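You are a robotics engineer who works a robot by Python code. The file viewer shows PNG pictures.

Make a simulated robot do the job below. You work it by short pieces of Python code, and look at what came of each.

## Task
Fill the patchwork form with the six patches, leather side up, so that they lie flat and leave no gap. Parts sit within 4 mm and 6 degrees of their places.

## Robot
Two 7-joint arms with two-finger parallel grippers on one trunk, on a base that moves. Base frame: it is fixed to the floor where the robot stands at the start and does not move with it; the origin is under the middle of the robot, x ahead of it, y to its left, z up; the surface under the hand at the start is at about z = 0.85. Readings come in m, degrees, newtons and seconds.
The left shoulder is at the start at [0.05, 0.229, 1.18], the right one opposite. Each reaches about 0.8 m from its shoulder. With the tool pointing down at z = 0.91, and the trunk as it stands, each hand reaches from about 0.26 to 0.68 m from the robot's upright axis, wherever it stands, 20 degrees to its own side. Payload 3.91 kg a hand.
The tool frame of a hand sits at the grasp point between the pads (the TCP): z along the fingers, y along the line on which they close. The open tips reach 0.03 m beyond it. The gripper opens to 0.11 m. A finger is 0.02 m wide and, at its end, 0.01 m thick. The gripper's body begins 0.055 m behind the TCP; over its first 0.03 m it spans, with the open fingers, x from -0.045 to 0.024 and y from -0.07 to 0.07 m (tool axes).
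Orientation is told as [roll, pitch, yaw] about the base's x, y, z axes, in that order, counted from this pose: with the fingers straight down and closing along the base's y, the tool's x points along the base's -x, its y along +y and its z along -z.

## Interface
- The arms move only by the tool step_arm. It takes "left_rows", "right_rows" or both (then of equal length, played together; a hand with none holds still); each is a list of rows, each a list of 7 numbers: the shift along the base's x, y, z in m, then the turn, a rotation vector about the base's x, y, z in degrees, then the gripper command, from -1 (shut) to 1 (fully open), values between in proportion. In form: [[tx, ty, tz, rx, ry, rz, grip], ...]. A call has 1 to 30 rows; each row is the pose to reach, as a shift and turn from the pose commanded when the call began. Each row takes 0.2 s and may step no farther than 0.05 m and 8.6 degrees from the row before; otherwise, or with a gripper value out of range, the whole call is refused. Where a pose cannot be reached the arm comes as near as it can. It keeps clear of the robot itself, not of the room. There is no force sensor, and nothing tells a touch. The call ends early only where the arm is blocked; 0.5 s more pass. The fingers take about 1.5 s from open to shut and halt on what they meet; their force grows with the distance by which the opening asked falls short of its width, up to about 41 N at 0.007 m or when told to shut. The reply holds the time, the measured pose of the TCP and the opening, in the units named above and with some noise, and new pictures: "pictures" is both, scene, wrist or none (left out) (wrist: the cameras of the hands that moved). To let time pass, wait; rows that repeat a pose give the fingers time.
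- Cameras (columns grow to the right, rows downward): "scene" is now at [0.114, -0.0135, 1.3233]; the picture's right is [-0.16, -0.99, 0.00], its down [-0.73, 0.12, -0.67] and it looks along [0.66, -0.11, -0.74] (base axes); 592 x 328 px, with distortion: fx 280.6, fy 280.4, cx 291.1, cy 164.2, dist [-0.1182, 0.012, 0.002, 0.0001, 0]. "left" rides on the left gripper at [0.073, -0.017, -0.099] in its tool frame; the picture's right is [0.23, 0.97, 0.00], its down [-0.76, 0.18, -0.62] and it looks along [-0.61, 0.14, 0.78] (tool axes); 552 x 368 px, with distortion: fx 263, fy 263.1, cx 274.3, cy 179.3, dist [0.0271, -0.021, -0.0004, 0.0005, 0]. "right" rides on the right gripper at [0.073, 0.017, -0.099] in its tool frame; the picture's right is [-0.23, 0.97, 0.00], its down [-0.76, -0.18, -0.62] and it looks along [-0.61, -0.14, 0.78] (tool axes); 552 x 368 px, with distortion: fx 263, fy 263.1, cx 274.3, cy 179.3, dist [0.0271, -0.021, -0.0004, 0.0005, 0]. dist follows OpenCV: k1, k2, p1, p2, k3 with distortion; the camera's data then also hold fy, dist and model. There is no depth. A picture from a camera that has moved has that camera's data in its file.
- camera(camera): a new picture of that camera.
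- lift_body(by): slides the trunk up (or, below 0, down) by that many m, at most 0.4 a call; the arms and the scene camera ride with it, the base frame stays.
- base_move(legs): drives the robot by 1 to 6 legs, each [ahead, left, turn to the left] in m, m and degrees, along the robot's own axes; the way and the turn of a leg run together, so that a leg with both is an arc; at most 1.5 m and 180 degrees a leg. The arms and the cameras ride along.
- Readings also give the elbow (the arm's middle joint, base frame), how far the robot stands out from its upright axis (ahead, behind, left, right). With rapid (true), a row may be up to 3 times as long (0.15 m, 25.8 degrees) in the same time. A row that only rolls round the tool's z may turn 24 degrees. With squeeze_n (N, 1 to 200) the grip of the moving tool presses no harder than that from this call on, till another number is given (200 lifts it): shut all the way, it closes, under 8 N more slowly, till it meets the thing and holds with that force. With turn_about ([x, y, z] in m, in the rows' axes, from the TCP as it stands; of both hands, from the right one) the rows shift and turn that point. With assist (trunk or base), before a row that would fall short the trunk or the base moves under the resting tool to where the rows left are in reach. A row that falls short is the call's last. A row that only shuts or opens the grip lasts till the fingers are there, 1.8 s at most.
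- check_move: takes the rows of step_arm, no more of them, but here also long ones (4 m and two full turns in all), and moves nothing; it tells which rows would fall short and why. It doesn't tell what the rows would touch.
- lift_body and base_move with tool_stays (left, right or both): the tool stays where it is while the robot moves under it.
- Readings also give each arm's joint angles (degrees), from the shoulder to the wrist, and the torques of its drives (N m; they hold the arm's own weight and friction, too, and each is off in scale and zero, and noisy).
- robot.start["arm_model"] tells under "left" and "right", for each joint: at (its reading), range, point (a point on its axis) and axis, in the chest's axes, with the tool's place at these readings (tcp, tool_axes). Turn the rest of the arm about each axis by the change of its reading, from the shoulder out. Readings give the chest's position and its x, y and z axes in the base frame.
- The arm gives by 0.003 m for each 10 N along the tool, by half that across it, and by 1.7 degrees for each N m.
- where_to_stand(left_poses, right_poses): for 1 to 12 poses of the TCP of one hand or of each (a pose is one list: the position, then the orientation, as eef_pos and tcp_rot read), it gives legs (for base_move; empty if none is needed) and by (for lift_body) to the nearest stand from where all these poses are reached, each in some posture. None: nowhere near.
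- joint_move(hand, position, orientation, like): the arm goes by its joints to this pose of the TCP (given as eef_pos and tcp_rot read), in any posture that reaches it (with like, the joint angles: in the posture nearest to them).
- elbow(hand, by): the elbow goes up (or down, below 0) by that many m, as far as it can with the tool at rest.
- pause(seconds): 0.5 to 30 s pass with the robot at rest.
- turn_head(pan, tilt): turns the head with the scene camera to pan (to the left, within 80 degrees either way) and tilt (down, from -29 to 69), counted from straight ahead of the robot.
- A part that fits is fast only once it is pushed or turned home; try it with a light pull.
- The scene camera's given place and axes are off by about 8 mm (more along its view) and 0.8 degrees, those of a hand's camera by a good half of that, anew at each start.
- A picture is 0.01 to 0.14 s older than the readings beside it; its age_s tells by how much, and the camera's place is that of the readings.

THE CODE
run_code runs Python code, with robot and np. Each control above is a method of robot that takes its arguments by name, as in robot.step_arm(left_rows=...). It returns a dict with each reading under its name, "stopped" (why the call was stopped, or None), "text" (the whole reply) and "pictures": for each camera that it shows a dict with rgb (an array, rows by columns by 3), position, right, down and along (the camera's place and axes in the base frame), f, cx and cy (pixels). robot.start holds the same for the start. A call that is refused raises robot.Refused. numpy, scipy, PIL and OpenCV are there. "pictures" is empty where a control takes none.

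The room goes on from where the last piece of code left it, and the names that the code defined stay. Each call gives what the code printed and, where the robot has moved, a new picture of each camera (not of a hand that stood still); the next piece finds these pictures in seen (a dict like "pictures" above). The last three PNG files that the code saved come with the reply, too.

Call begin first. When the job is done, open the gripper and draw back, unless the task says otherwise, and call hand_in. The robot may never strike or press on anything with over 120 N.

Request:
begin()

```text
The code runs in /workdir/runs/start0.
time: 0.0
left_eef_pos: [0.4079, 0.0799, 1.1755]
left_tcp_rot: [0.0, -0.1, 0.2]
left_grip_width: 0.1101
left_joint angles: [109.7, 27.1, -80.4, 98.0, -69.4, 105.3, -104.8]
left_joint torques: [13.99, -0.04, 6.03, -1.54, 0.15, 0.08, 0.25]
left_elbow: [0.317, 0.3525, 1.2789]
right_eef_pos: [0.3376, -0.245, 1.1867]
right_tcp_rot: [0.1, 0.0, -0.1]
right_grip_width: 0.1102
right_joint angles: [-15.5, 131.1, 40.0, 118.2, 133.1, -86.0, 47.1]
right_joint torques: [5.48, 3.45, 4.65, -3.94, 0.02, 0.01, 0.0]
right_elbow: [0.1225, -0.4535, 1.3846]
trunk travel left (down, up): [-0.4, 0.103]
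robot x, y, heading: [0.0034, 0.001, -0.2]
stands out: [0.454, 0.295, 0.415, 0.528]
chest position: [0.0, -0.0004, 1.1794]
chest axes: [[1.0, 0.0, 0.0], [0.0, 1.0, 0.0], [0.0, 0.0, 1.0]]
head pan, tilt: [-9.1, 48.0]
at 0 s; pictures: scene, right, left
```

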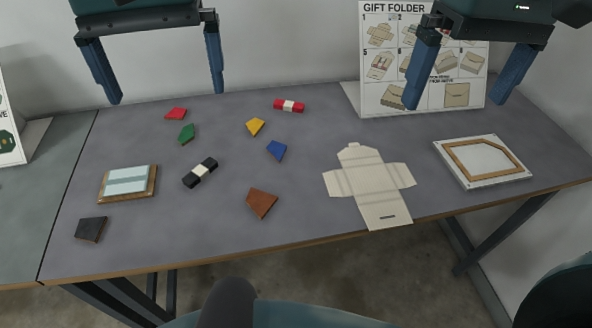

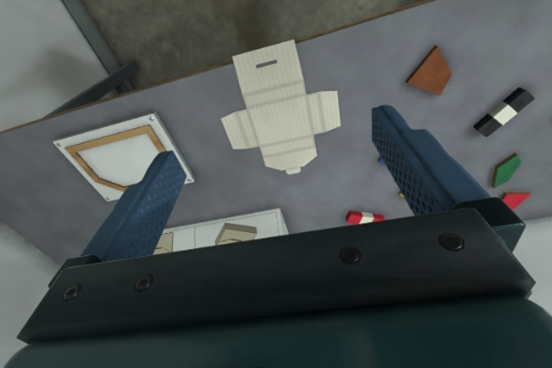

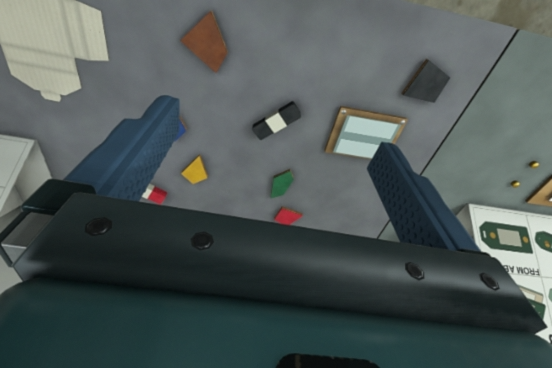

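```python
import cv2, numpy as np
from PIL import Image
s=robot.start
print(s.keys())
for k,v in s['pictures'].items():
    print(k,{a:(b if a!='rgb' else b.shape) for a,b in v.items()})
print(s['arm_model'])
def up(p,name,k=3,box=None):
    im=p['rgb'] if isinstance(p,dict) else p
    if box is not None: im=im[box[1]:box[3],box[0]:box[2]]
    Image.fromarray(cv2.resize(im,None,fx=k,fy=k,interpolation=cv2.INTER_CUBIC)).save(name)
up(s['pictures']['scene'],'a.png',3)
up(s['pictures']['left'],'b.png',3)
up(s['pictures']['right'],'c.png',3)
```

```text
dict_keys(['stopped', 'text', 'time', 'left_eef_pos', 'left_tcp_rot', 'left_grip_width', 'left_joint angles', 'left_joint torques', 'left_elbow', 'right_eef_pos', 'right_tcp_rot', 'right_grip_width', 'right_joint angles', 'right_joint torques', 'right_elbow', 'trunk travel left (down, up)', 'robot x, y, heading', 'stands out', 'chest position', 'chest axes', 'head pan, tilt', 'pictures', 'arm_model'])
scene {'position': array([ 0.114 , -0.0135,  1.3233]), 'right': array([-0.1576, -0.9875,  0.    ]), 'down': array([-0.7342,  0.1172, -0.6687]), 'along': array([ 0.6604, -0.1054, -0.7435]), 'f': 280.6, 'cx': 291.1, 'cy': 164.2, 'fy': 280.4, 'dist': array([-1.182e-01,  1.200e-02,  2.000e-03,  1.000e-04,  0.000e+00]), 'model': 'radial', 'age_s': 0.018, 'rgb': (328, 592, 3)}
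right {'position': array([ 0.2632, -0.2268,  1.2837]), 'right': array([0.2295, 0.9734, 0.001 ]), 'down': array([ 0.7609, -0.18  ,  0.6234]), 'along': array([ 0.6069, -0.1423, -0.7819]), 'f': 263.0, 'cx': 274.3, 'cy': 179.3, 'fy': 263.1, 'dist': array([ 0.0271, -0.021 , -0.0004,  0.0005,  0.    ]), 'model': 'radial', 'age_s': 0.016, 'rgb': (368, 552, 3)}
left {'position': array([0.3361, 0.0638, 1.2754]), 'right': array([-2.266e-01,  9.739e-01, -1.000e-04]), 'down': array([0.7613, 0.1772, 0.6237]), 'along': array([ 0.6075,  0.1412, -0.7817]), 'f': 263.0, 'cx': 274.3, 'cy': 179.3, 'fy': 263.1, 'dist': array([ 0.0271, -0.021 , -0.0004,  0.0005,  0.    ]), 'model': 'radial', 'age_s': 0.03, 'rgb': (368, 552, 3)}
{'left': {'at': [109.71, 27.14, -80.41, 97.96, -69.37, 105.29, -104.81], 'range': [[-66.0, 170.0], [-23.0, 147.0], [-147.0, 147.0], [2.0, 144.0], [-164.0, 164.0], [-115.0, 115.0], [-172.0, 172.0]], 'point': [[0.05, 0.1646, 0.0], [0.05, 0.229, 0.0], [0.1279, 0.2714, 0.0279], [0.317, 0.3529, 0.0992], [0.3584, 0.27, 0.1313], [0.409, 0.0799, 0.1852], [0.409, 0.0798, 0.1302]], 'axis': [[0.0, -1.0, 0.0], [-0.3372, 0.0, 0.9414], [-0.8377, -0.4562, -0.3001], [0.4041, -0.1483, -0.9026], [-0.2478, 0.9321, -0.2641], [0.9664, 0.257, 0.0001], [-0.0002, 0.0003, 1.0]], 'slides': [False, False, False, False, False, False, False], 'tcp': [0.409, 0.0798, -0.0048], 'tool_axes': [[-1.0, -0.0013, -0.0002], [-0.0013, 1.0, -0.0003], [0.0002, -0.0003, -1.0]]}, 'right': {'at': [-15.48, 131.11, 40.03, 118.25, 133.13, -86.04, 47.06], 'range': [[-66.0, 170.0], [-23.0, 147.0], [-147.0, 147.0], [2.0, 144.0], [-164.0, 164.0], [-115.0, 115.0], [-172.0, 172.0]], 'point': [[0.05, -0.1646, 0.0], [0.05, -0.229, 0.0], [0.0663, -0.2991, 0.0589], [0.1218, -0.4541, 0.2017], [0.1984, -0.3934, 0.2088], [0.3373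, -0.2446, 0.1948], [0.3374, -0.2446, 0.1398]], 'axis': [[0.0, -1.0, 0.0], [-0.9637, 0.0, 0.2669], [0.1755, -0.7534, 0.6337], [-0.4659, 0.5035, 0.7276], [0.6809, 0.7291, -0.0685], [0.7309, -0.6825, 0.0007], [0.0009, -0.0001, -1.0]], 'slides': [False, False, False, False, False, False, False], 'tcp': [0.3375, -0.2446, 0.0048], 'tool_axes': [[-1.0, 0.0017, -0.0009], [0.0017, 1.0, -0.0001], [0.0009, -0.0001, -1.0]]}}
at 0 s; pictures: a.png, b.png, c.png
```

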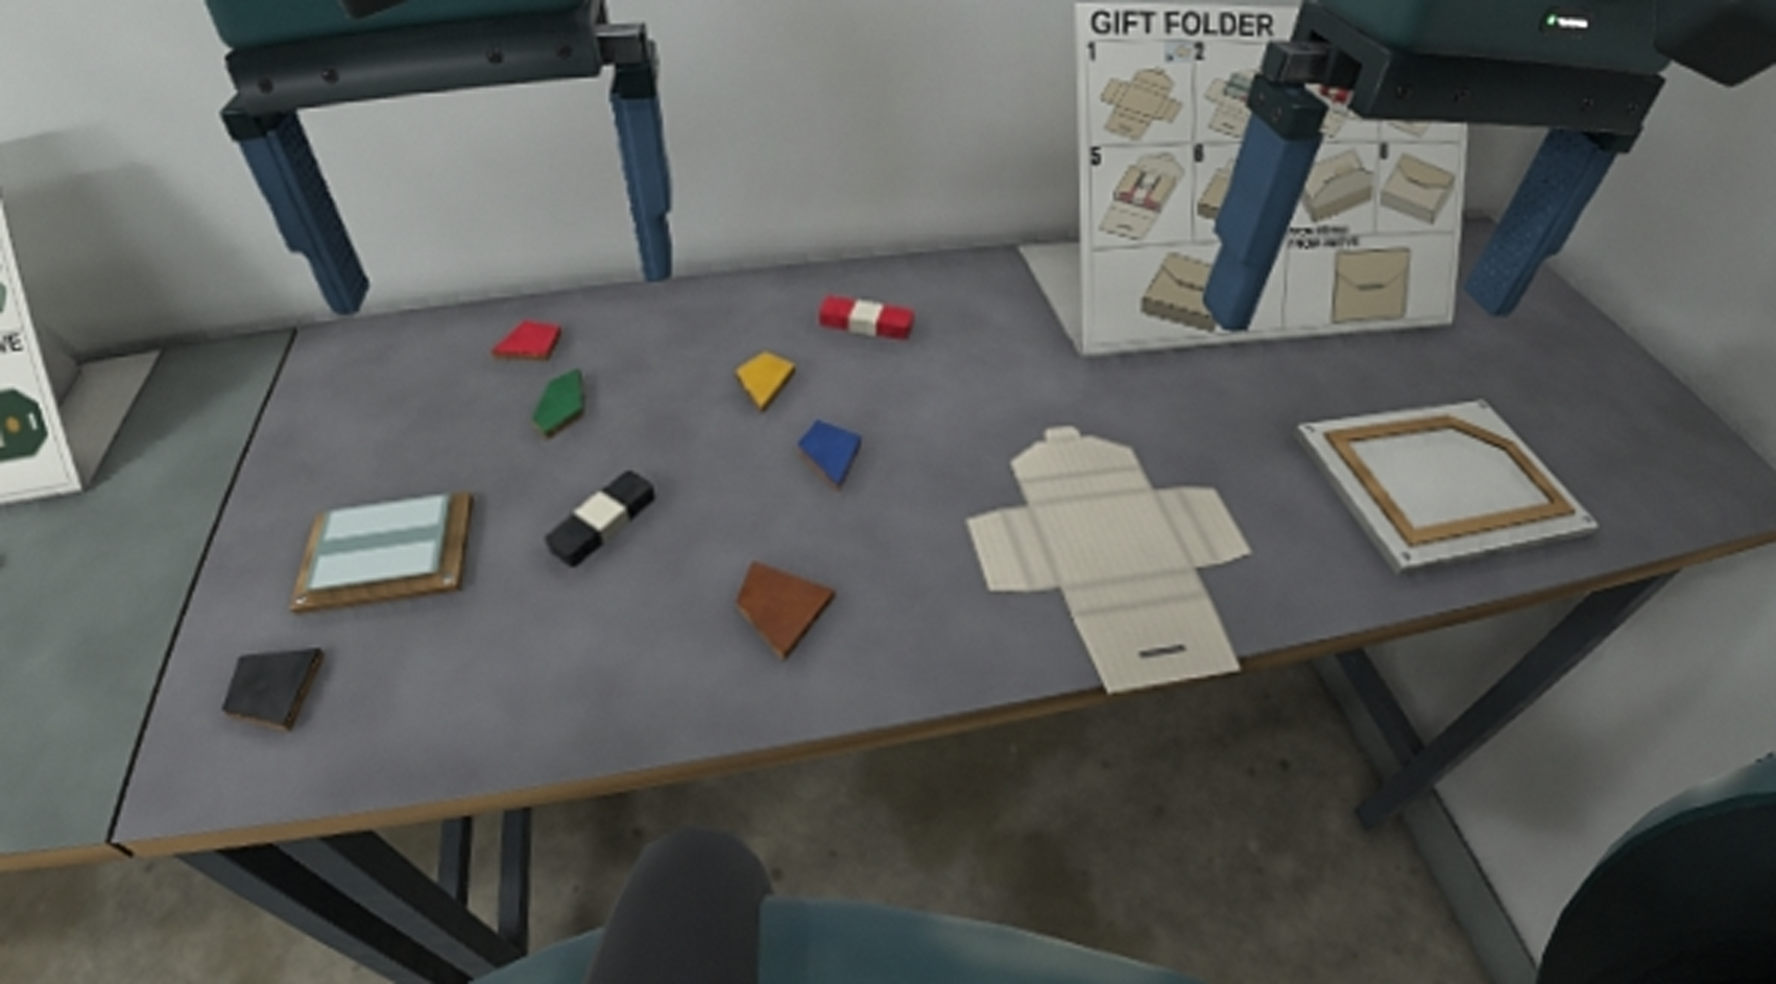

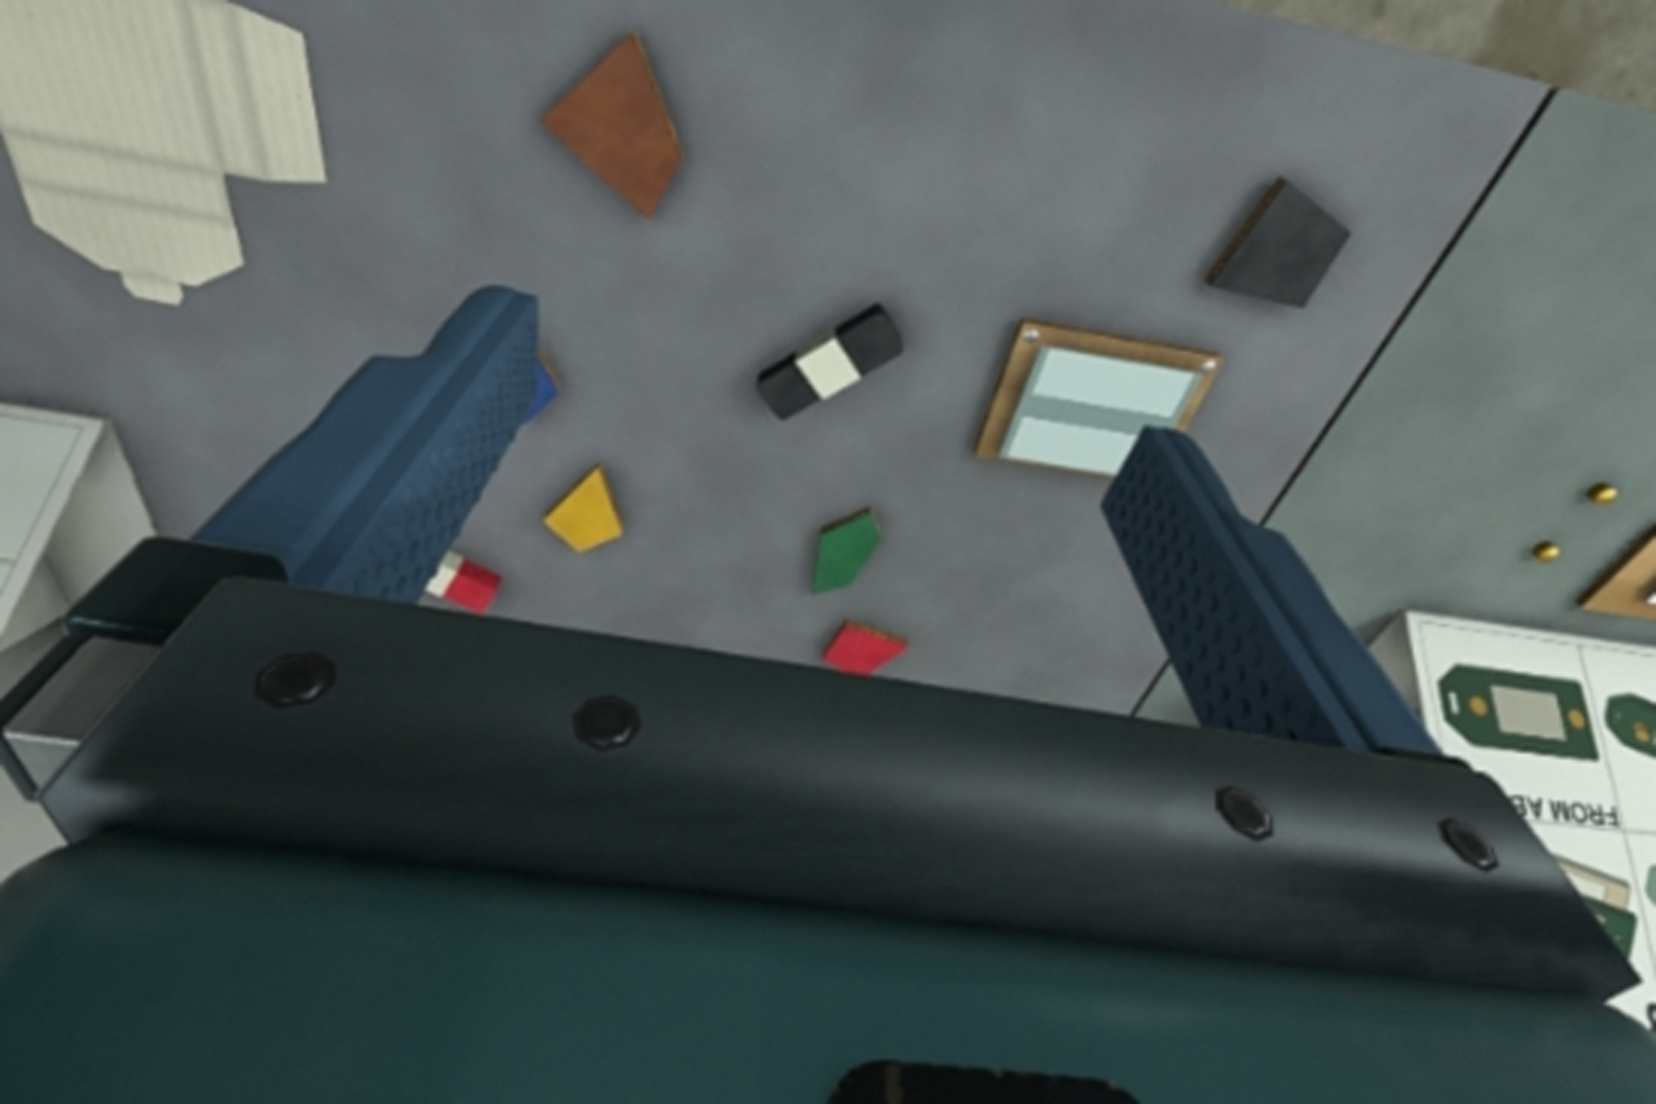

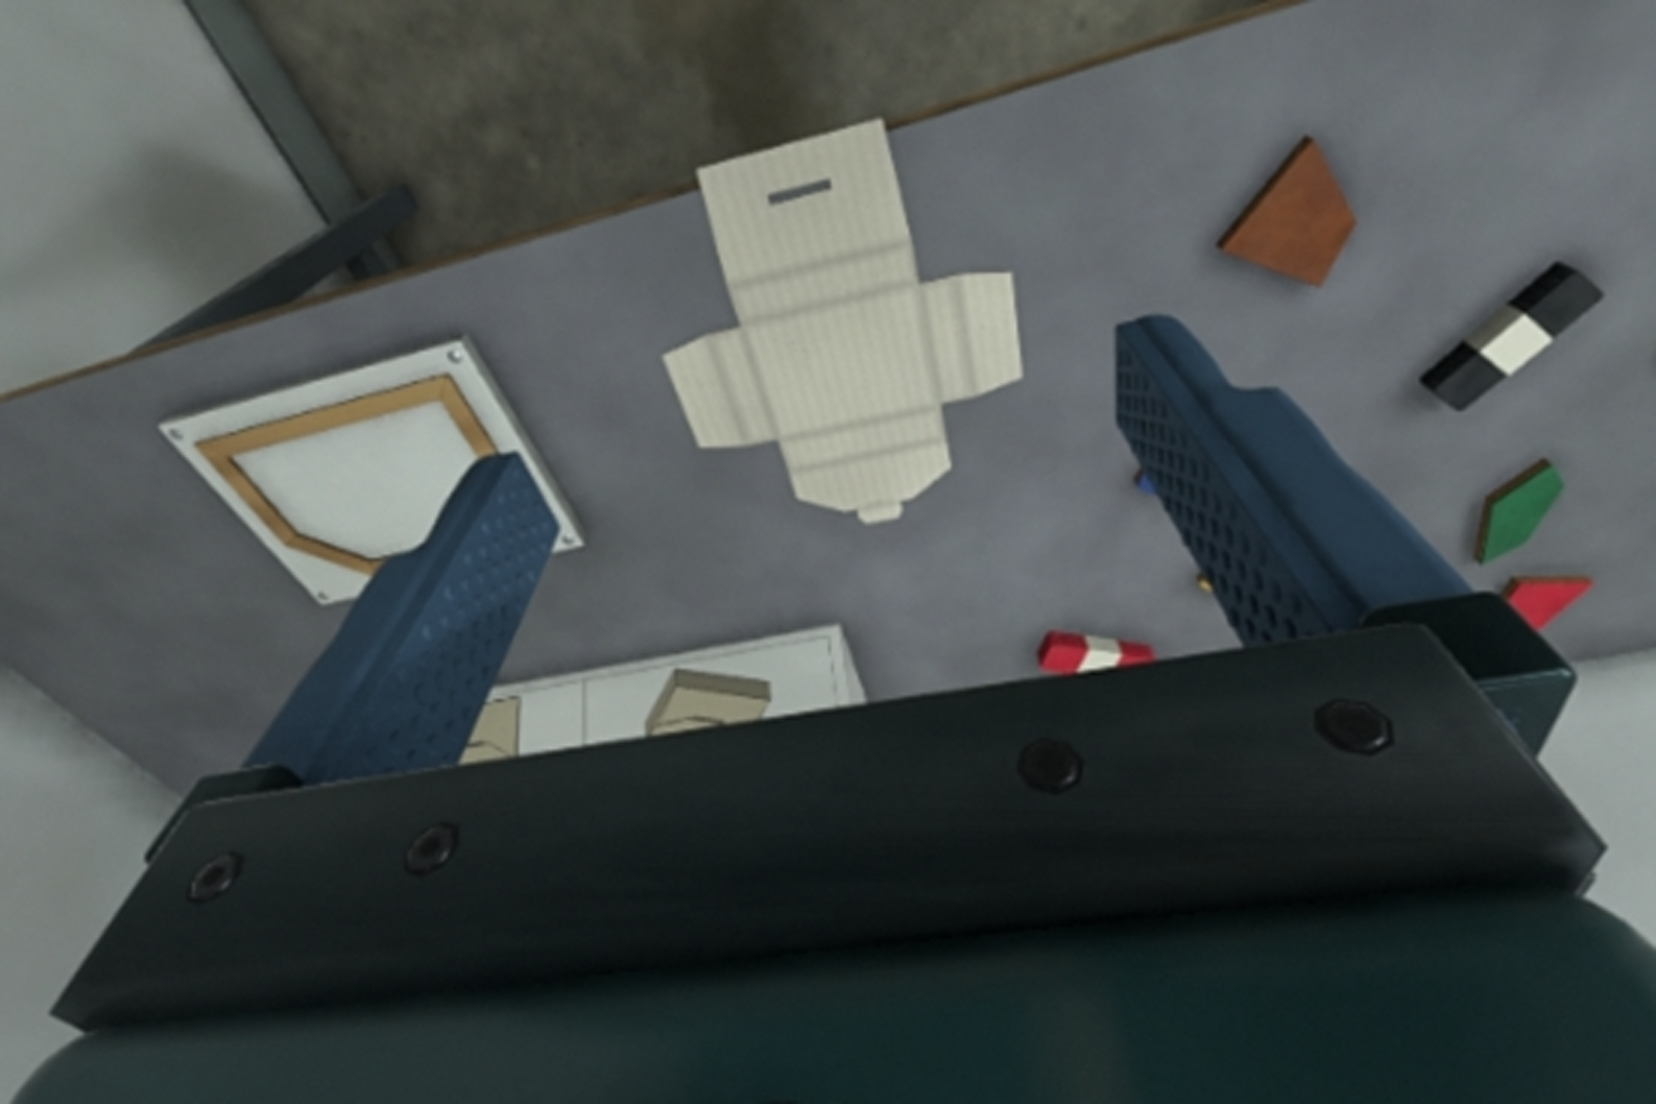

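```python
from scipy.spatial.transform import Rotation as Rot
def KD(p): return np.array([[p['f'],0,p['cx']],[0,p['fy'],p['cy']],[0,0,1.]]),np.array(p['dist'],float)
def camR(p):
    R=np.array([p['right'],p['down'],p['along']],float).T
    U,S,Vt=np.linalg.svd(R); return U@Vt
def rays(p,uv):
    K,D=KD(p); uv=np.array(uv,float).reshape(-1,1,2)
    n=cv2.undistortPointsIter(uv,K,D,None,None,(3,50,1e-9)).reshape(-1,2)
    return np.c_[n,np.ones(len(n))]@camR(p).T
def onz(p,uv,z):
    d=rays(p,uv); o=np.array(p['position']); t=(z-o[2])/d[:,2]; return o+d*t[:,None]
def proj(p,P):
    P=np.array(P,float).reshape(-1,3); c=(P-np.array(p['position']))@camR(p)
    x=c[:,0]/c[:,2]; y=c[:,1]/c[:,2]; k1,k2,p1,p2,k3=p['dist']; r2=x*x+y*y
    g=1+k1*r2+k2*r2**2+k3*r2**3
    u=p['f']*(x*g+2*p1*x*y+p2*(r2+2*x*x))+p['cx']; v=p['fy']*(y*g+p1*(r2+2*y*y)+2*p2*x*y)+p['cy']
    bad=(c[:,2]<=0)|(r2>3)
    u[bad]=-1e4; v[bad]=-1e4
    return np.c_[u,v]
def ortho(p,x0,x1,y0,y1,z,res=0.001):
    # image: up = +x, left = +y
    xs=np.arange(x1,x0,-res); ys=np.arange(y1,y0,-res)
    X,Y=np.meshgrid(xs,ys,indexing='ij')
    uv=proj(p,np.c_[X.ravel(),Y.ravel(),np.full(X.size,z)]).astype(np.float32)
    return cv2.remap(p['rgb'],uv[:,0].reshape(X.shape),uv[:,1].reshape(X.shape),cv2.INTER_CUBIC)
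def grid(im,x0,x1,y0,y1,res,step=0.05):
    im=im.copy()
    for x in np.arange(np.ceil(x0/step)*step,x1,step):
        r=int(round((x1-x)/res)); cv2.line(im,(0,r),(12,r),(255,255,0),1); cv2.putText(im,'%.2f'%x,(14,r+4),0,0.4,(255,255,0),1)
    for y in np.arange(np.ceil(y0/step)*step,y1,step):
        c=int(round((y1-y)/res)); cv2.line(im,(c,0),(c,12),(255,255,0),1); cv2.putText(im,'%.2f'%y,(c-15,24),0,0.4,(255,255,0),1)
    return im
P0=s['pictures']
for k,n in zip(['scene','left','right'],'abc'):
    b=(0.2,0.9,-0.9,0.5)
    Image.fromarray(grid(ortho(P0[k],*b,0.85),*b,0.001)).save(n+'.png')
```

```text
at 0 s; pictures: a.png, b.png, c.png
```

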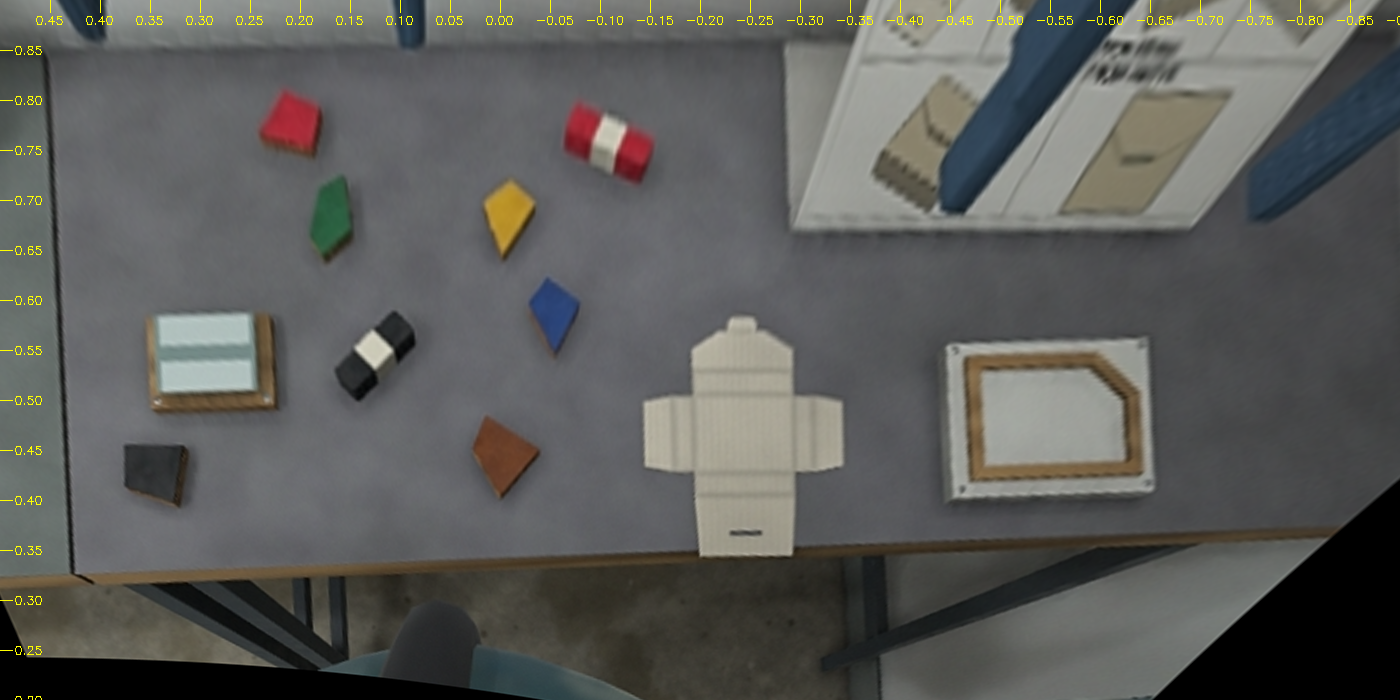

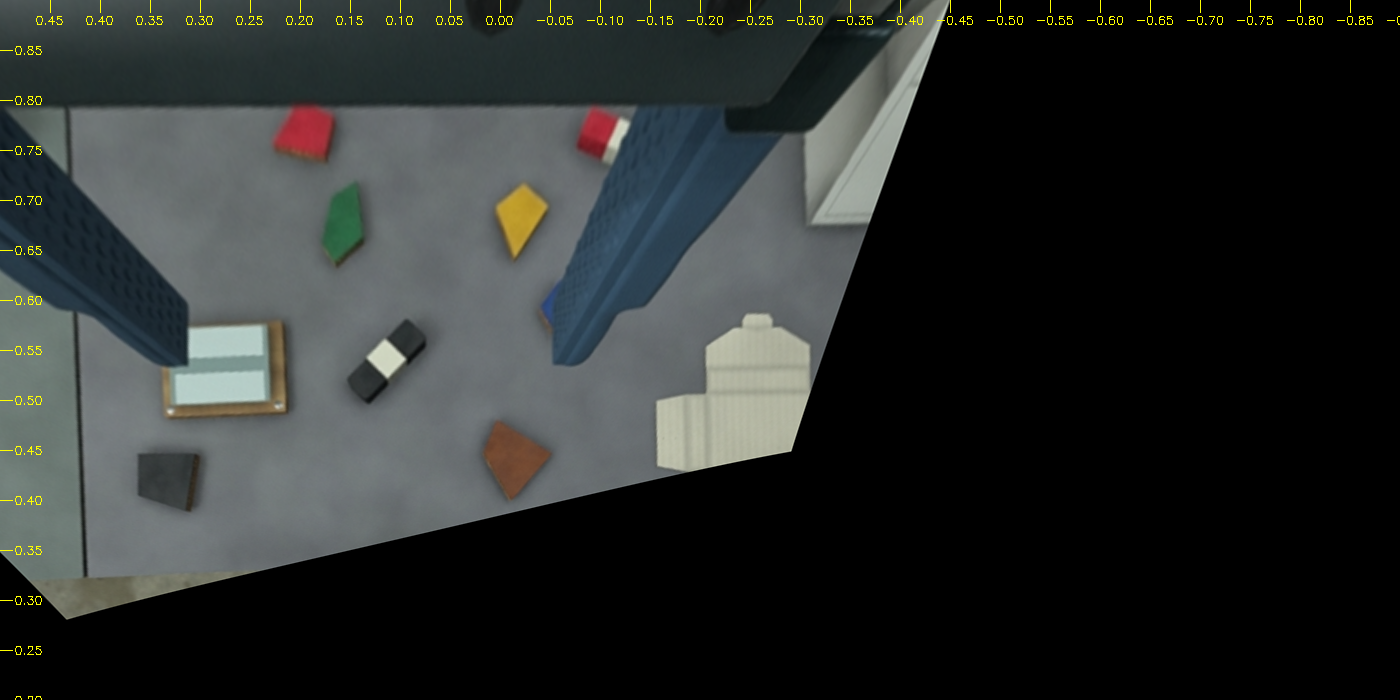

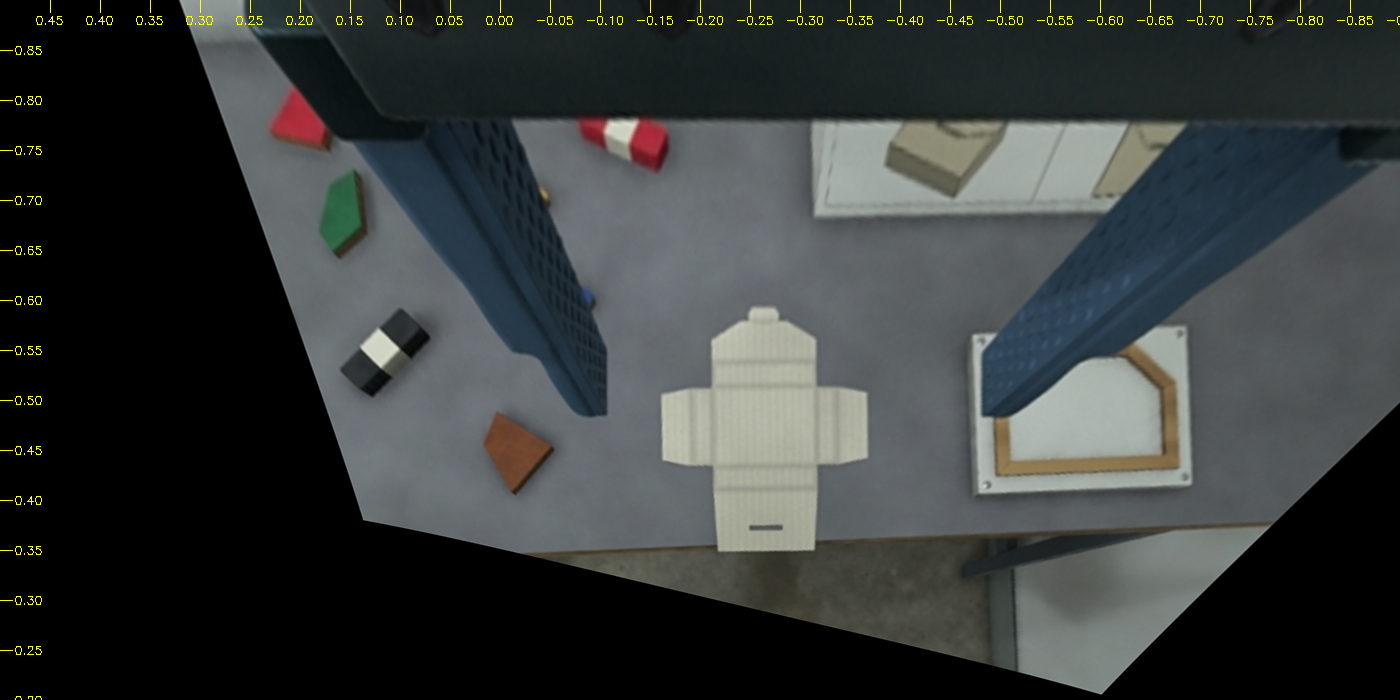

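```python
ims=[]
for pan,tilt in [(-60,45),(60,45),(0,69),(-30,50)]:
    r=robot.turn_head(pan=pan,tilt=tilt); ims.append(r['pictures']['scene'])
print(r['text'])
look=ims
m=np.vstack([np.hstack([ims[0]['rgb'],ims[1]['rgb']]),np.hstack([ims[2]['rgb'],ims[3]['rgb']])])
up(m,'a.png',1.5)
```

```text
time: 7.0
left_eef_pos: [0.4079, 0.0799, 1.1755]
left_tcp_rot: [0.0, -0.1, 0.2]
left_grip_width: 0.1101
left_joint angles: [109.7, 27.1, -80.4, 98.0, -69.4, 105.3, -104.8]
left_joint torques: [13.72, -0.37, 5.69, -1.65, 0.11, 0.11, 0.26]
left_elbow: [0.317, 0.3525, 1.2789]
right_eef_pos: [0.3376, -0.245, 1.1867]
right_tcp_rot: [0.1, -0.1, -0.1]
right_grip_width: 0.1102
right_joint angles: [-15.5, 131.1, 40.0, 118.2, 133.1, -86.0, 47.1]
right_joint torques: [5.55, 3.46, 4.66, -4.11, 0.0, 0.02, 0.02]
right_elbow: [0.1225, -0.4535, 1.3846]
trunk travel left (down, up): [-0.4, 0.103]
robot x, y, heading: [0.0034, 0.001, -0.2]
stands out: [0.454, 0.295, 0.415, 0.528]
chest position: [0.0, -0.0004, 1.1794]
chest axes: [[1.0, 0.0, 0.0], [0.0, 1.0, 0.0], [0.0, 0.0, 1.0]]
head pan, tilt: [-30.0, 50.1]
at 7 s; pictures: scene, a.png
```

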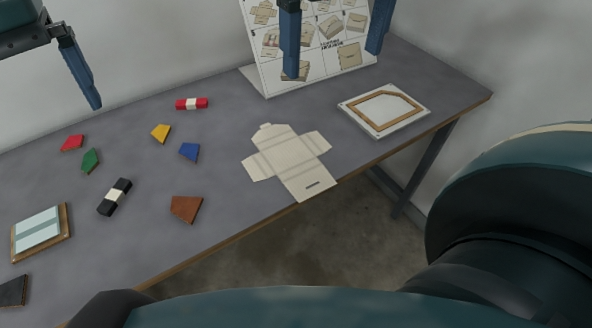

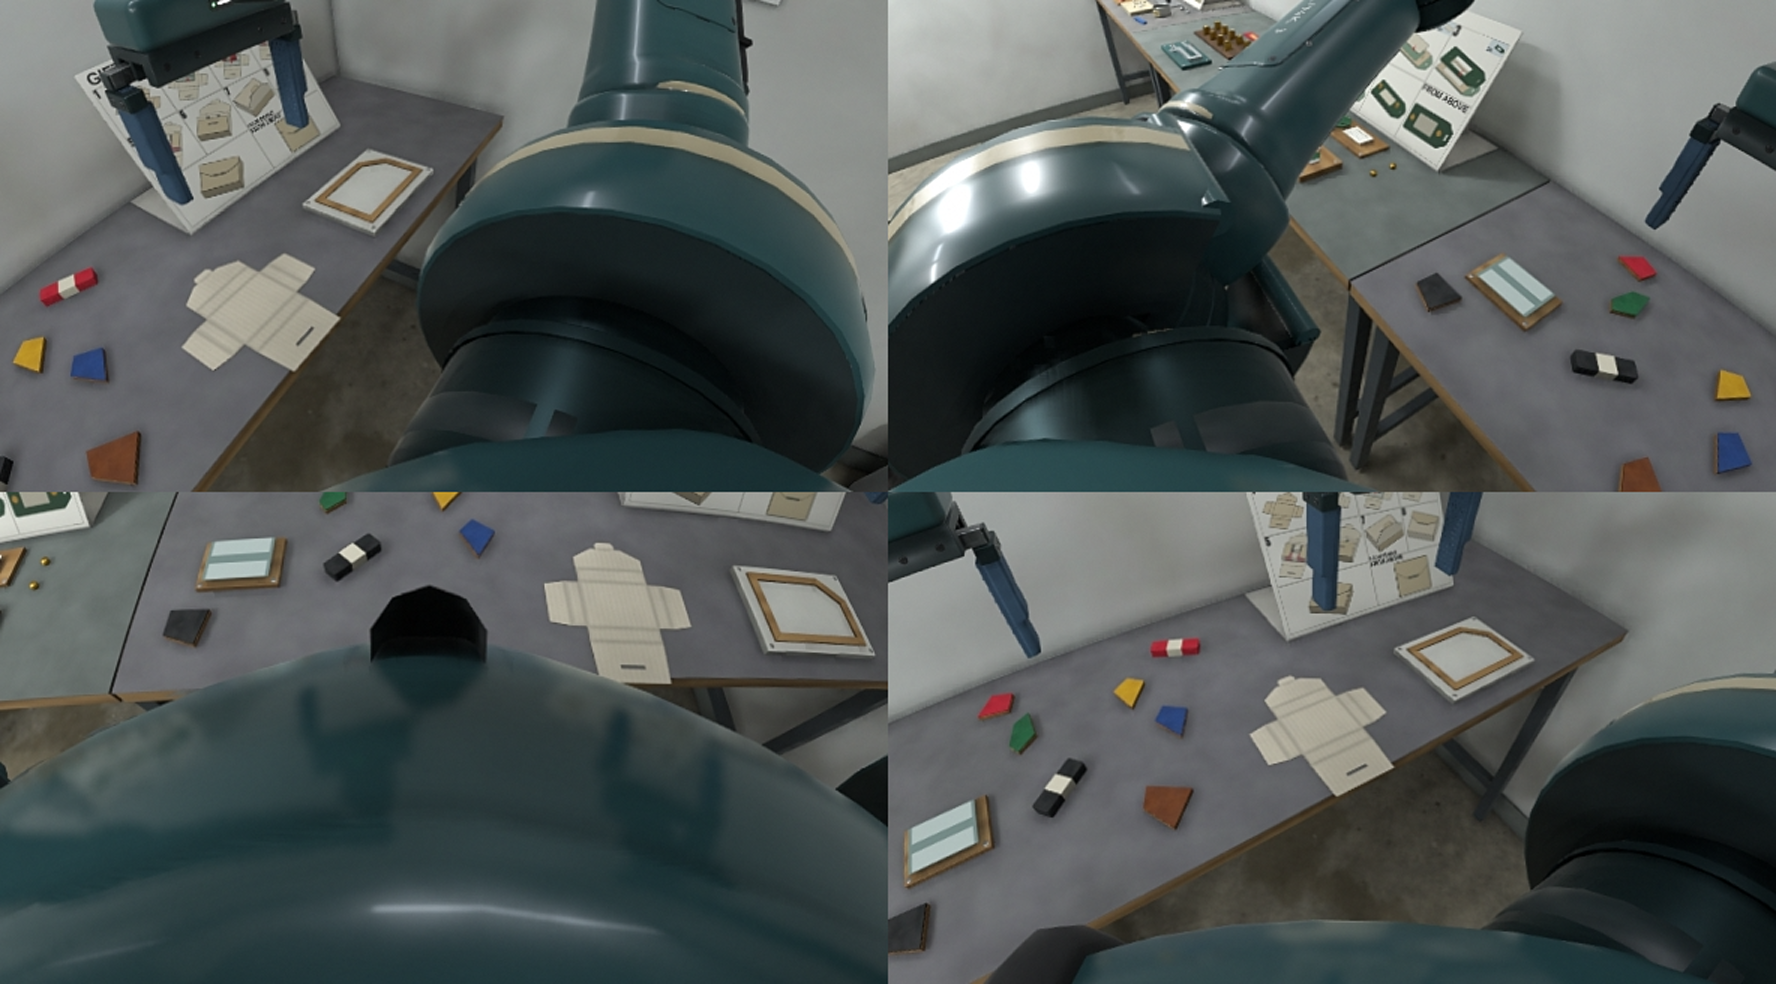

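```python
R0=np.diag([-1.,1,-1])
def rpy2R(rpy): return Rot.from_euler('xyz',rpy,degrees=True).as_matrix()@R0
def R2rpy(R): return Rot.from_matrix(R@R0).as_euler('xyz',degrees=True)
last={'r':r}
cmd={h:[np.array(s[h+'_eef_pos'],float),rpy2R(s[h+'_tcp_rot'])] for h in ['left','right']}
grip={'left':1.0,'right':1.0}
def meas(h,r=None):
    r=r or last['r']; return np.array(r[h+'_eef_pos'],float),rpy2R(r[h+'_tcp_rot'])
def mkrows(h,way,step=0.04,astep=7,g=None):
    p0,Rs=cmd[h]; rows=[]; pa,Ra=p0,Rs
    g=grip[h] if g is None else g
    for pb,Rb in way:
        pb=np.array(pb,float); rv=Rot.from_matrix(Rb@Ra.T).as_rotvec()
        n=int(max(1,np.ceil(np.linalg.norm(pb-pa)/step),np.ceil(np.degrees(np.linalg.norm(rv))/astep)))
        for i in range(1,n+1):
            t=i/n; R=Rot.from_rotvec(rv*t).as_matrix()@Ra
            rows.append([*(pa+(pb-pa)*t-p0),*Rot.from_matrix(R@Rs.T).as_rotvec(degrees=True),g])
        pa,Ra=pb,Rb
    return [[float(x) for x in row] for row in rows]
def toR(o): 
    o=np.array(o,float)
    if o.shape==(): return rpy2R([0,0,float(o)])
    return o if o.shape==(3,3) else rpy2R(o)
def go(h,pos=None,o=None,g=None,step=0.04,astep=7,hold=0,verbose=True,**kw):
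    pos=cmd[h][0] if pos is None else np.array(pos,float); R=cmd[h][1] if o is None else toR(o)
    if g is not None: grip[h]=g
    while True:
        rows=mkrows(h,[(pos,R)],step,astep); rows+= [rows[-1]]*hold
        part=rows[:30]
        r=robot.step_arm(**{h+'_rows':part},**kw); last['r']=r
        l=part[-1]; cmd[h]=[cmd[h][0]+np.array(l[:3]),Rot.from_rotvec(l[3:6],degrees=True).as_matrix()@cmd[h][1]]
        if r['stopped']:
            print('STOPPED',r['stopped']); print(r['text']); cmd[h]=list(meas(h)); raise RuntimeError('stopped')
        if len(rows)<=30: break
    if verbose: st(h)
    return r
def st(h):
    r=last['r']; p,R=meas(h)
    print(h,'t',r['time'],p,r[h+'_tcp_rot'],'w',r[h+'_grip_width'],'err mm',np.round((p-cmd[h][0])*1000,1),'q',r[h+'_joint angles'],'elb',np.round(r[h+'_elbow'],2))
def chk(h,way):
    rows=mkrows(h,[(p,toR(o)) for p,o in way],step=1,astep=90)
    r=robot.check_move(**{h+'_rows':rows}); return r['text']
def snap(c):
    r=robot.camera(camera=c); p=r['pictures'][c]
    if c!='scene' and (c+'_eef_pos') in r: p['tp'],p['tR']=meas(c,r)
    p['reply']={k:v for k,v in r.items() if k not in('pictures',)}
    return p
print(chk('right',[([0.50,-0.55,1.1],0),([0.50,-0.55,1.0],0),([0.48,-0.57,0.9],0)]))
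for yaw in [-90,-45,45,90,135,180]:
    print(yaw,chk('right',[([0.50,-0.55,1.1],0),([0.48,-0.57,0.9],yaw)]))
b=(-0.1,0.9,-1.3,0.1)
Image.fromarray(grid(ortho(look[0],*b,0.85),*b,0.001)).save('a.png')
```

```text
every row is in reach
-90 every row is in reach
-45 every row is in reach
45 every row is in reach
90 every row is in reach
135 every row is in reach
180 every row is in reach
at 7 s; pictures: scene, a.png
```

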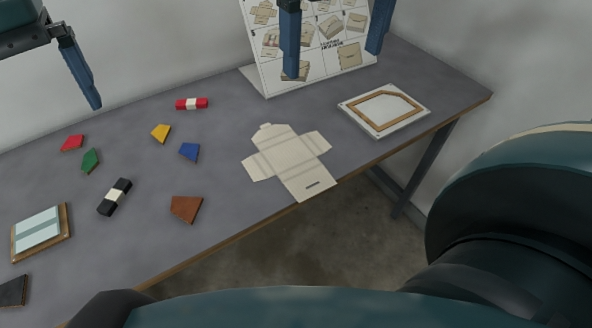

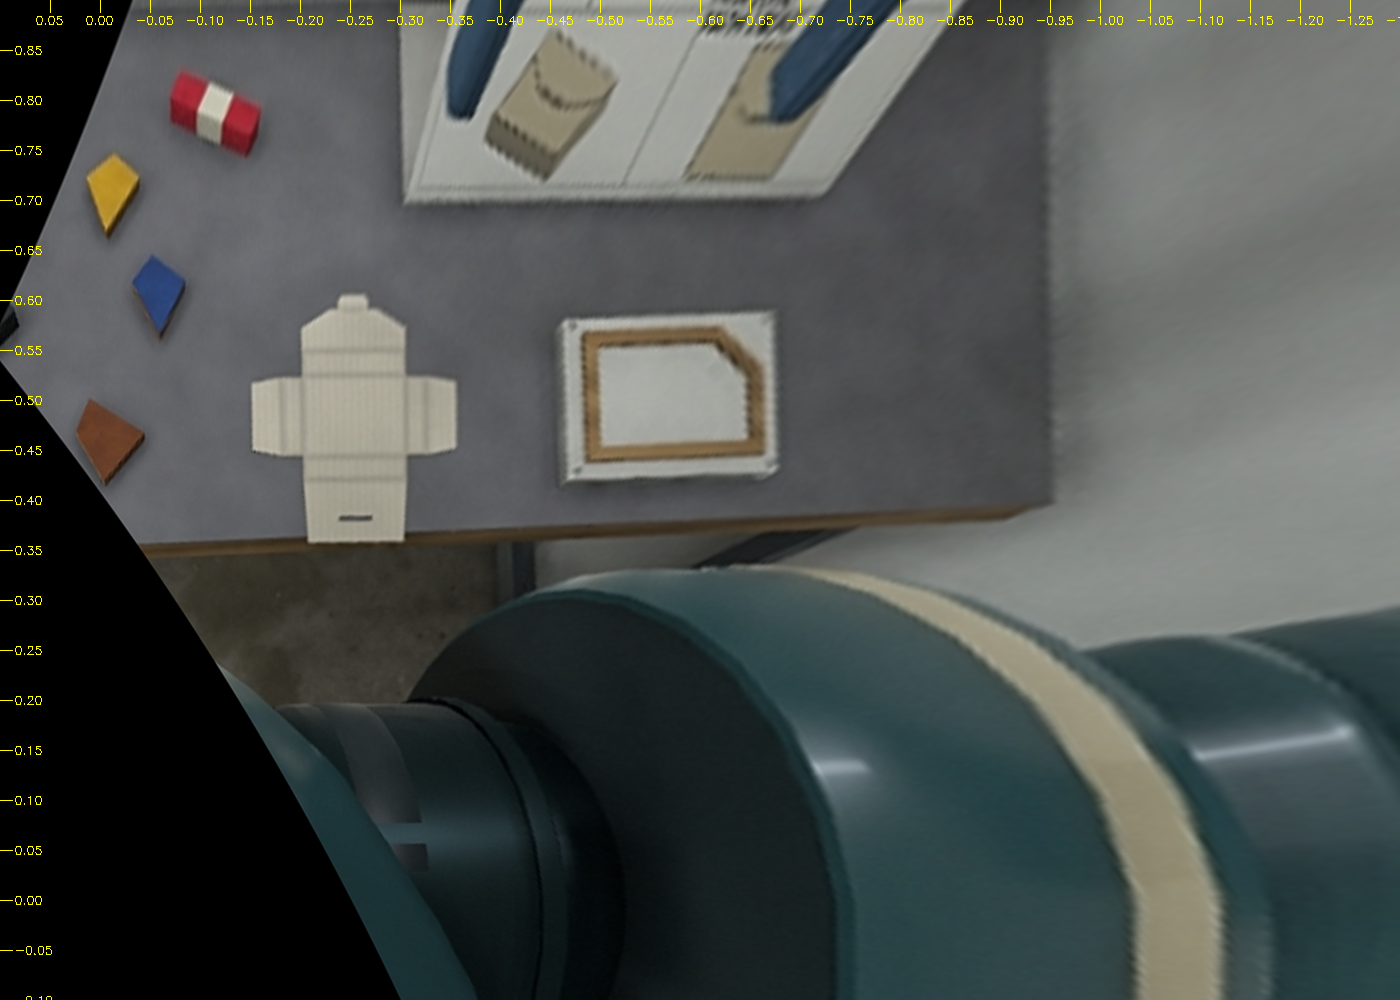

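```python
go('right',[0.48,-0.55,1.1],0)
go('right',[0.50,-0.58,0.98],0)
p=snap('right'); print(p['reply']['text']); print({k:v for k,v in p.items() if k not in('rgb','reply')})
up(p,'a.png',3)
FV=[p]
```

```text
right t 9.3 [ 0.4773 -0.5473  1.0983] [0.2, 0.1, 0.0] w 0.1102 err mm [-2.7  2.7 -1.7] q [-43.5, 123.3, 30.0, 61.1, 119.6, -86.5, -9.4] elb [ 0.18 -0.49  1.3 ]
right t 10.6 [ 0.5017 -0.5768  0.9784] [0.1, 0.0, -0.1] w 0.1102 err mm [ 1.7  3.2 -1.6] q [-65.8, 125.4, 33.8, 49.5, 125.2, -73.6, -17.2] elb [ 0.23 -0.48  1.24]
taken
{'position': array([ 0.4285, -0.5581,  1.0776]), 'right': array([0.2277, 0.9737, 0.0016]), 'down': array([ 0.7606, -0.1789,  0.6241]), 'along': array([ 0.608 , -0.1409, -0.7813]), 'f': 263.0, 'cx': 274.3, 'cy': 179.3, 'fy': 263.1, 'dist': array([ 0.0271, -0.021 , -0.0004,  0.0005,  0.    ]), 'model': 'radial', 'age_s': 0.015}
at 11 s; pictures: scene, right, a.png
```

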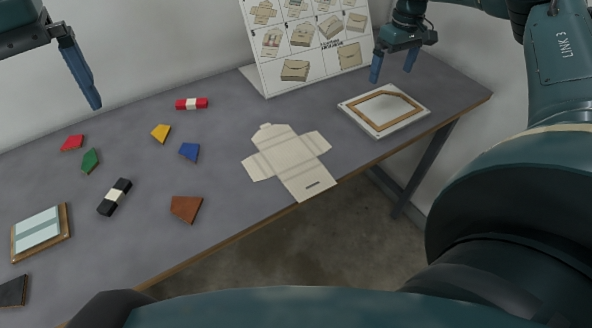

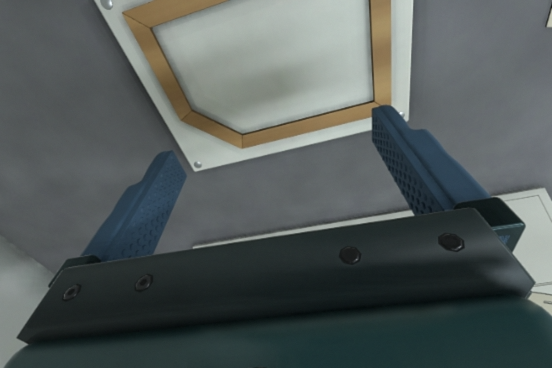

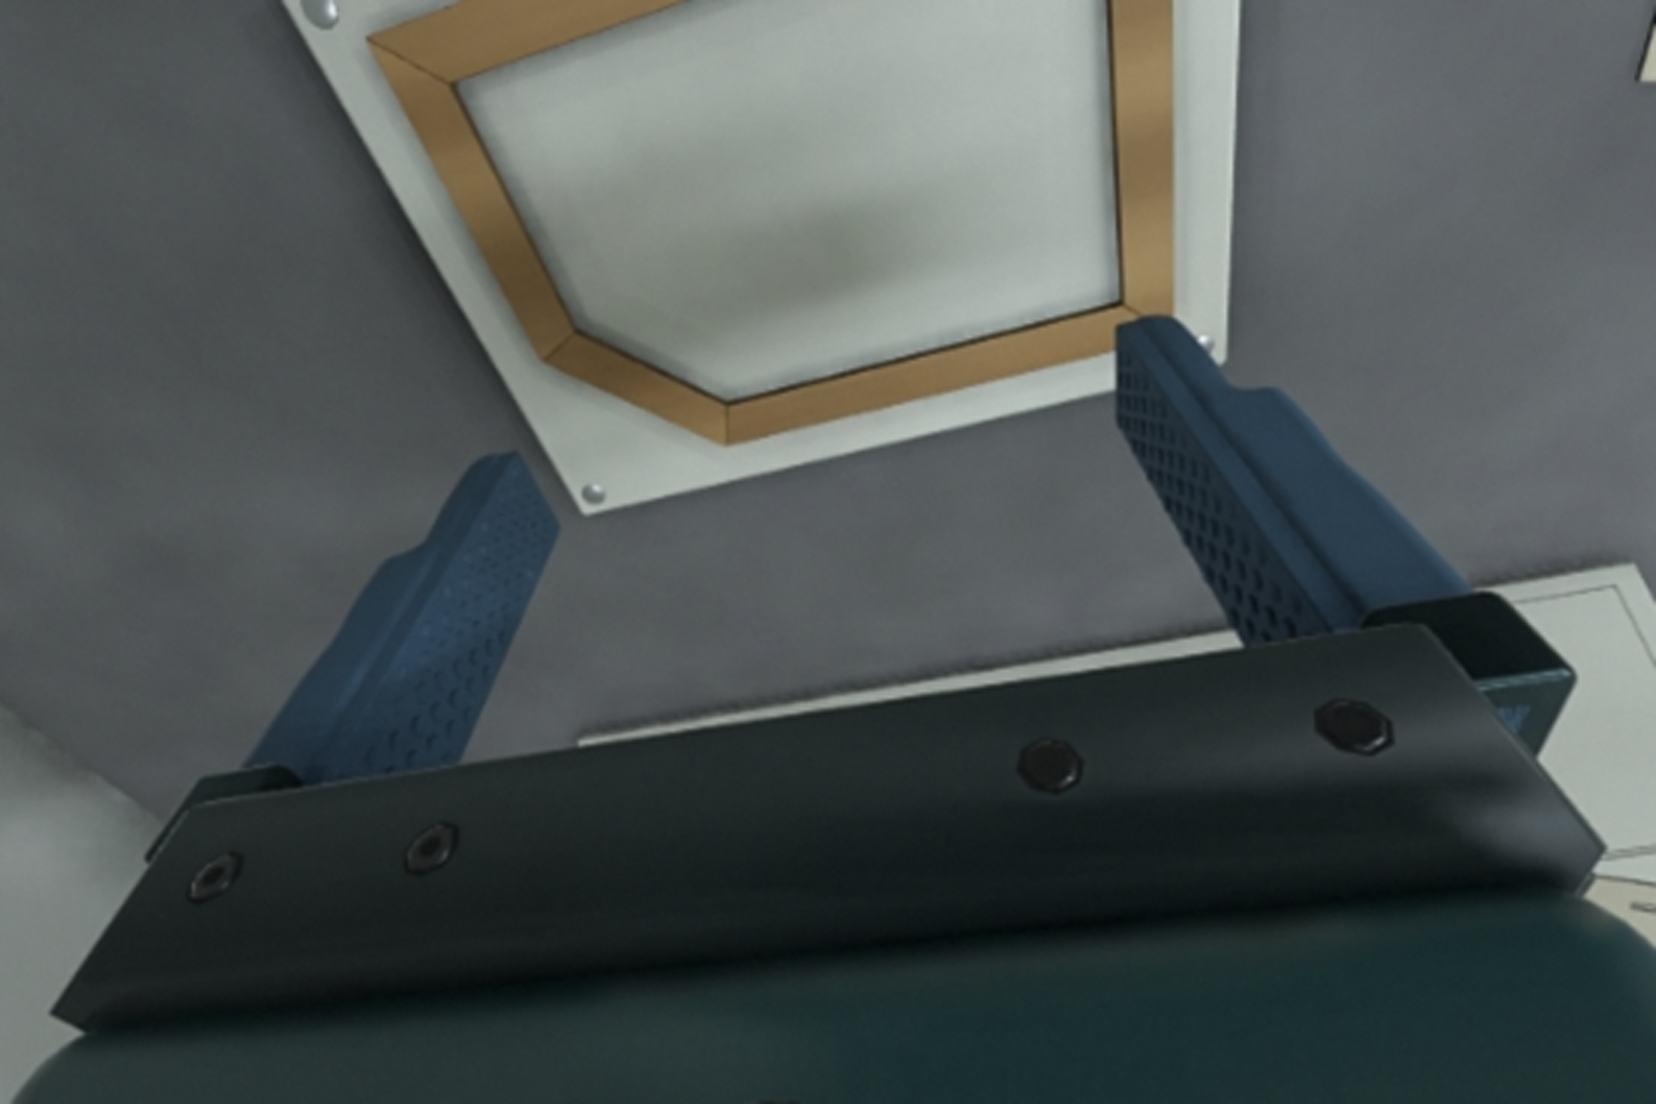

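```python
def snap(c):
    r=robot.camera(camera=c); p=r['pictures'][c]
    if c!='scene':
        p['tp'],p['tR']=meas(c); p['cp'],p['cR']=cmd[c][0].copy(),cmd[c][1].copy(); p['q']=list(last['r'][c+'_joint angles'])
    return p
def rep(p):
    cc=p['cR'].T@(p['position']-p['cp']); ct=p['tR'].T@(p['position']-p['tp'])
    print(' cam-cmd',np.round(cc*1000,1),' cam-read',np.round(ct*1000,1),'read-cmd',np.round((p['tp']-p['cp'])*1000,1),
      'rot cam in cmd',np.round(Rot.from_matrix(p['cR'].T@camR(p)).as_euler('xyz',degrees=True),2),'in read',np.round(Rot.from_matrix(p['tR'].T@camR(p)).as_euler('xyz',degrees=True),2))
FV=[]
for pos,o in [([0.44,-0.58,0.98],0),([0.44,-0.58,0.98],0),([0.441,-0.58,0.98],0),([0.43,-0.56,0.95],0),([0.45,-0.56,1.0],[0,20,0]),([0.44,-0.56,0.97],[0,15,0])]:
    go('right',pos,o,hold=2)
    p=snap('right'); rep(p); FV.append(p)
m=np.vstack([np.hstack([FV[0]['rgb'],FV[3]['rgb']]),np.hstack([FV[4]['rgb'],FV[5]['rgb']])])
up(m,'a.png',1.5)
```

```text
right t 11.7 [ 0.4418 -0.5776  0.9781] [-0.1, -0.2, -0.1] w 0.1102 err mm [ 1.8  2.4 -1.9] q [-49.9, 113.1, 26.7, 69.1, 113.8, -72.5, -9.7] elb [ 0.16 -0.51  1.25]
 cam-cmd [ 70.8  20.1 -97.4]  cam-read [ 72.3  17.4 -99.6] read-cmd [ 1.8  2.4 -1.9] rot cam in cmd [-3.8650e+01  5.0000e-02  1.0318e+02] in read [-3.8440e+01  1.0000e-01  1.0308e+02]
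right t 12.4 [ 0.4419 -0.5777  0.9781] [-0.1, -0.2, -0.1] w 0.1102 err mm [ 1.9  2.3 -1.9] q [-49.9, 113.2, 26.7, 69.1, 113.8, -72.5, -9.7] elb [ 0.16 -0.51  1.25]
 cam-cmd [ 70.6  20.  -97.4]  cam-read [ 72.2  17.4 -99.6] read-cmd [ 1.9  2.3 -1.9] rot cam in cmd [-3.8620e+01  7.0000e-02  1.0321e+02] in read [-38.4    0.12 103.11]
right t 13.4 [ 0.4433 -0.5777  0.9779] [-0.1, -0.1, -0.1] w 0.1102 err mm [ 2.3  2.3 -2.1] q [-49.9, 113.1, 26.7, 69.0, 113.8, -72.6, -9.9] elb [ 0.16 -0.51  1.25]
 cam-cmd [ 72.4  17.4 -97.6]  cam-read [ 74.6  14.8 -99.9] read-cmd [ 2.3  2.3 -2.1] rot cam in cmd [-3.8560e+01 -4.0000e-02  1.0329e+02] in read [-3.8440e+01  3.0000e-02  1.0319e+02]
right t 14.1 [ 0.4333 -0.5577  0.9479] [-0.2, -0.2, -0.1] w 0.1102 err mm [ 3.3  2.3 -2.1] q [-50.0, 111.1, 24.9, 76.1, 110.8, -68.0, -4.6] elb [ 0.15 -0.51  1.24]
 cam-cmd [ 72.4  20.2 -97.8]  cam-read [  75.4   17.4 -100.2] read-cmd [ 3.3  2.3 -2.1] rot cam in cmd [-3.8600e+01 -9.0000e-02  1.0335e+02] in read [-3.8360e+01  6.0000e-02  1.0325e+02]
right t 15.3 [ 0.4502 -0.56    0.9992] [0.2, 19.7, 0.0] w 0.1102 err mm [ 0.2  0.  -0.8] q [-64.4, 129.3, 29.1, 49.0, 124.8, -92.0, -15.8] elb [ 0.24 -0.46  1.25]
 cam-cmd [ 73.6  16.8 -97.5]  cam-read [ 73.5  17.1 -98.5] read-cmd [ 0.2  0.  -0.8] rot cam in cmd [-38.78   0.29 103.26] in read [-3.8530e+01  3.0000e-02  1.0326e+02]
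right t 16.2 [ 0.44   -0.5586  0.9659] [-0.3, 15.1, -0.3] w 0.1102 err mm [ 0.   1.4 -4.1] q [-61.3, 123.8, 27.8, 59.4, 121.4, -82.9, -11.5] elb [ 0.22 -0.48  1.25]
 cam-cmd [ 73.1  18.5 -96. ]  cam-read [ 74.5  16.3 -99.9] read-cmd [ 0.   1.4 -4.1] rot cam in cmd [-38.46  -0.19 103.25] in read [-3.8510e+01  5.0000e-02  1.0296e+02]
at 16 s; pictures: scene, right, a.png
```

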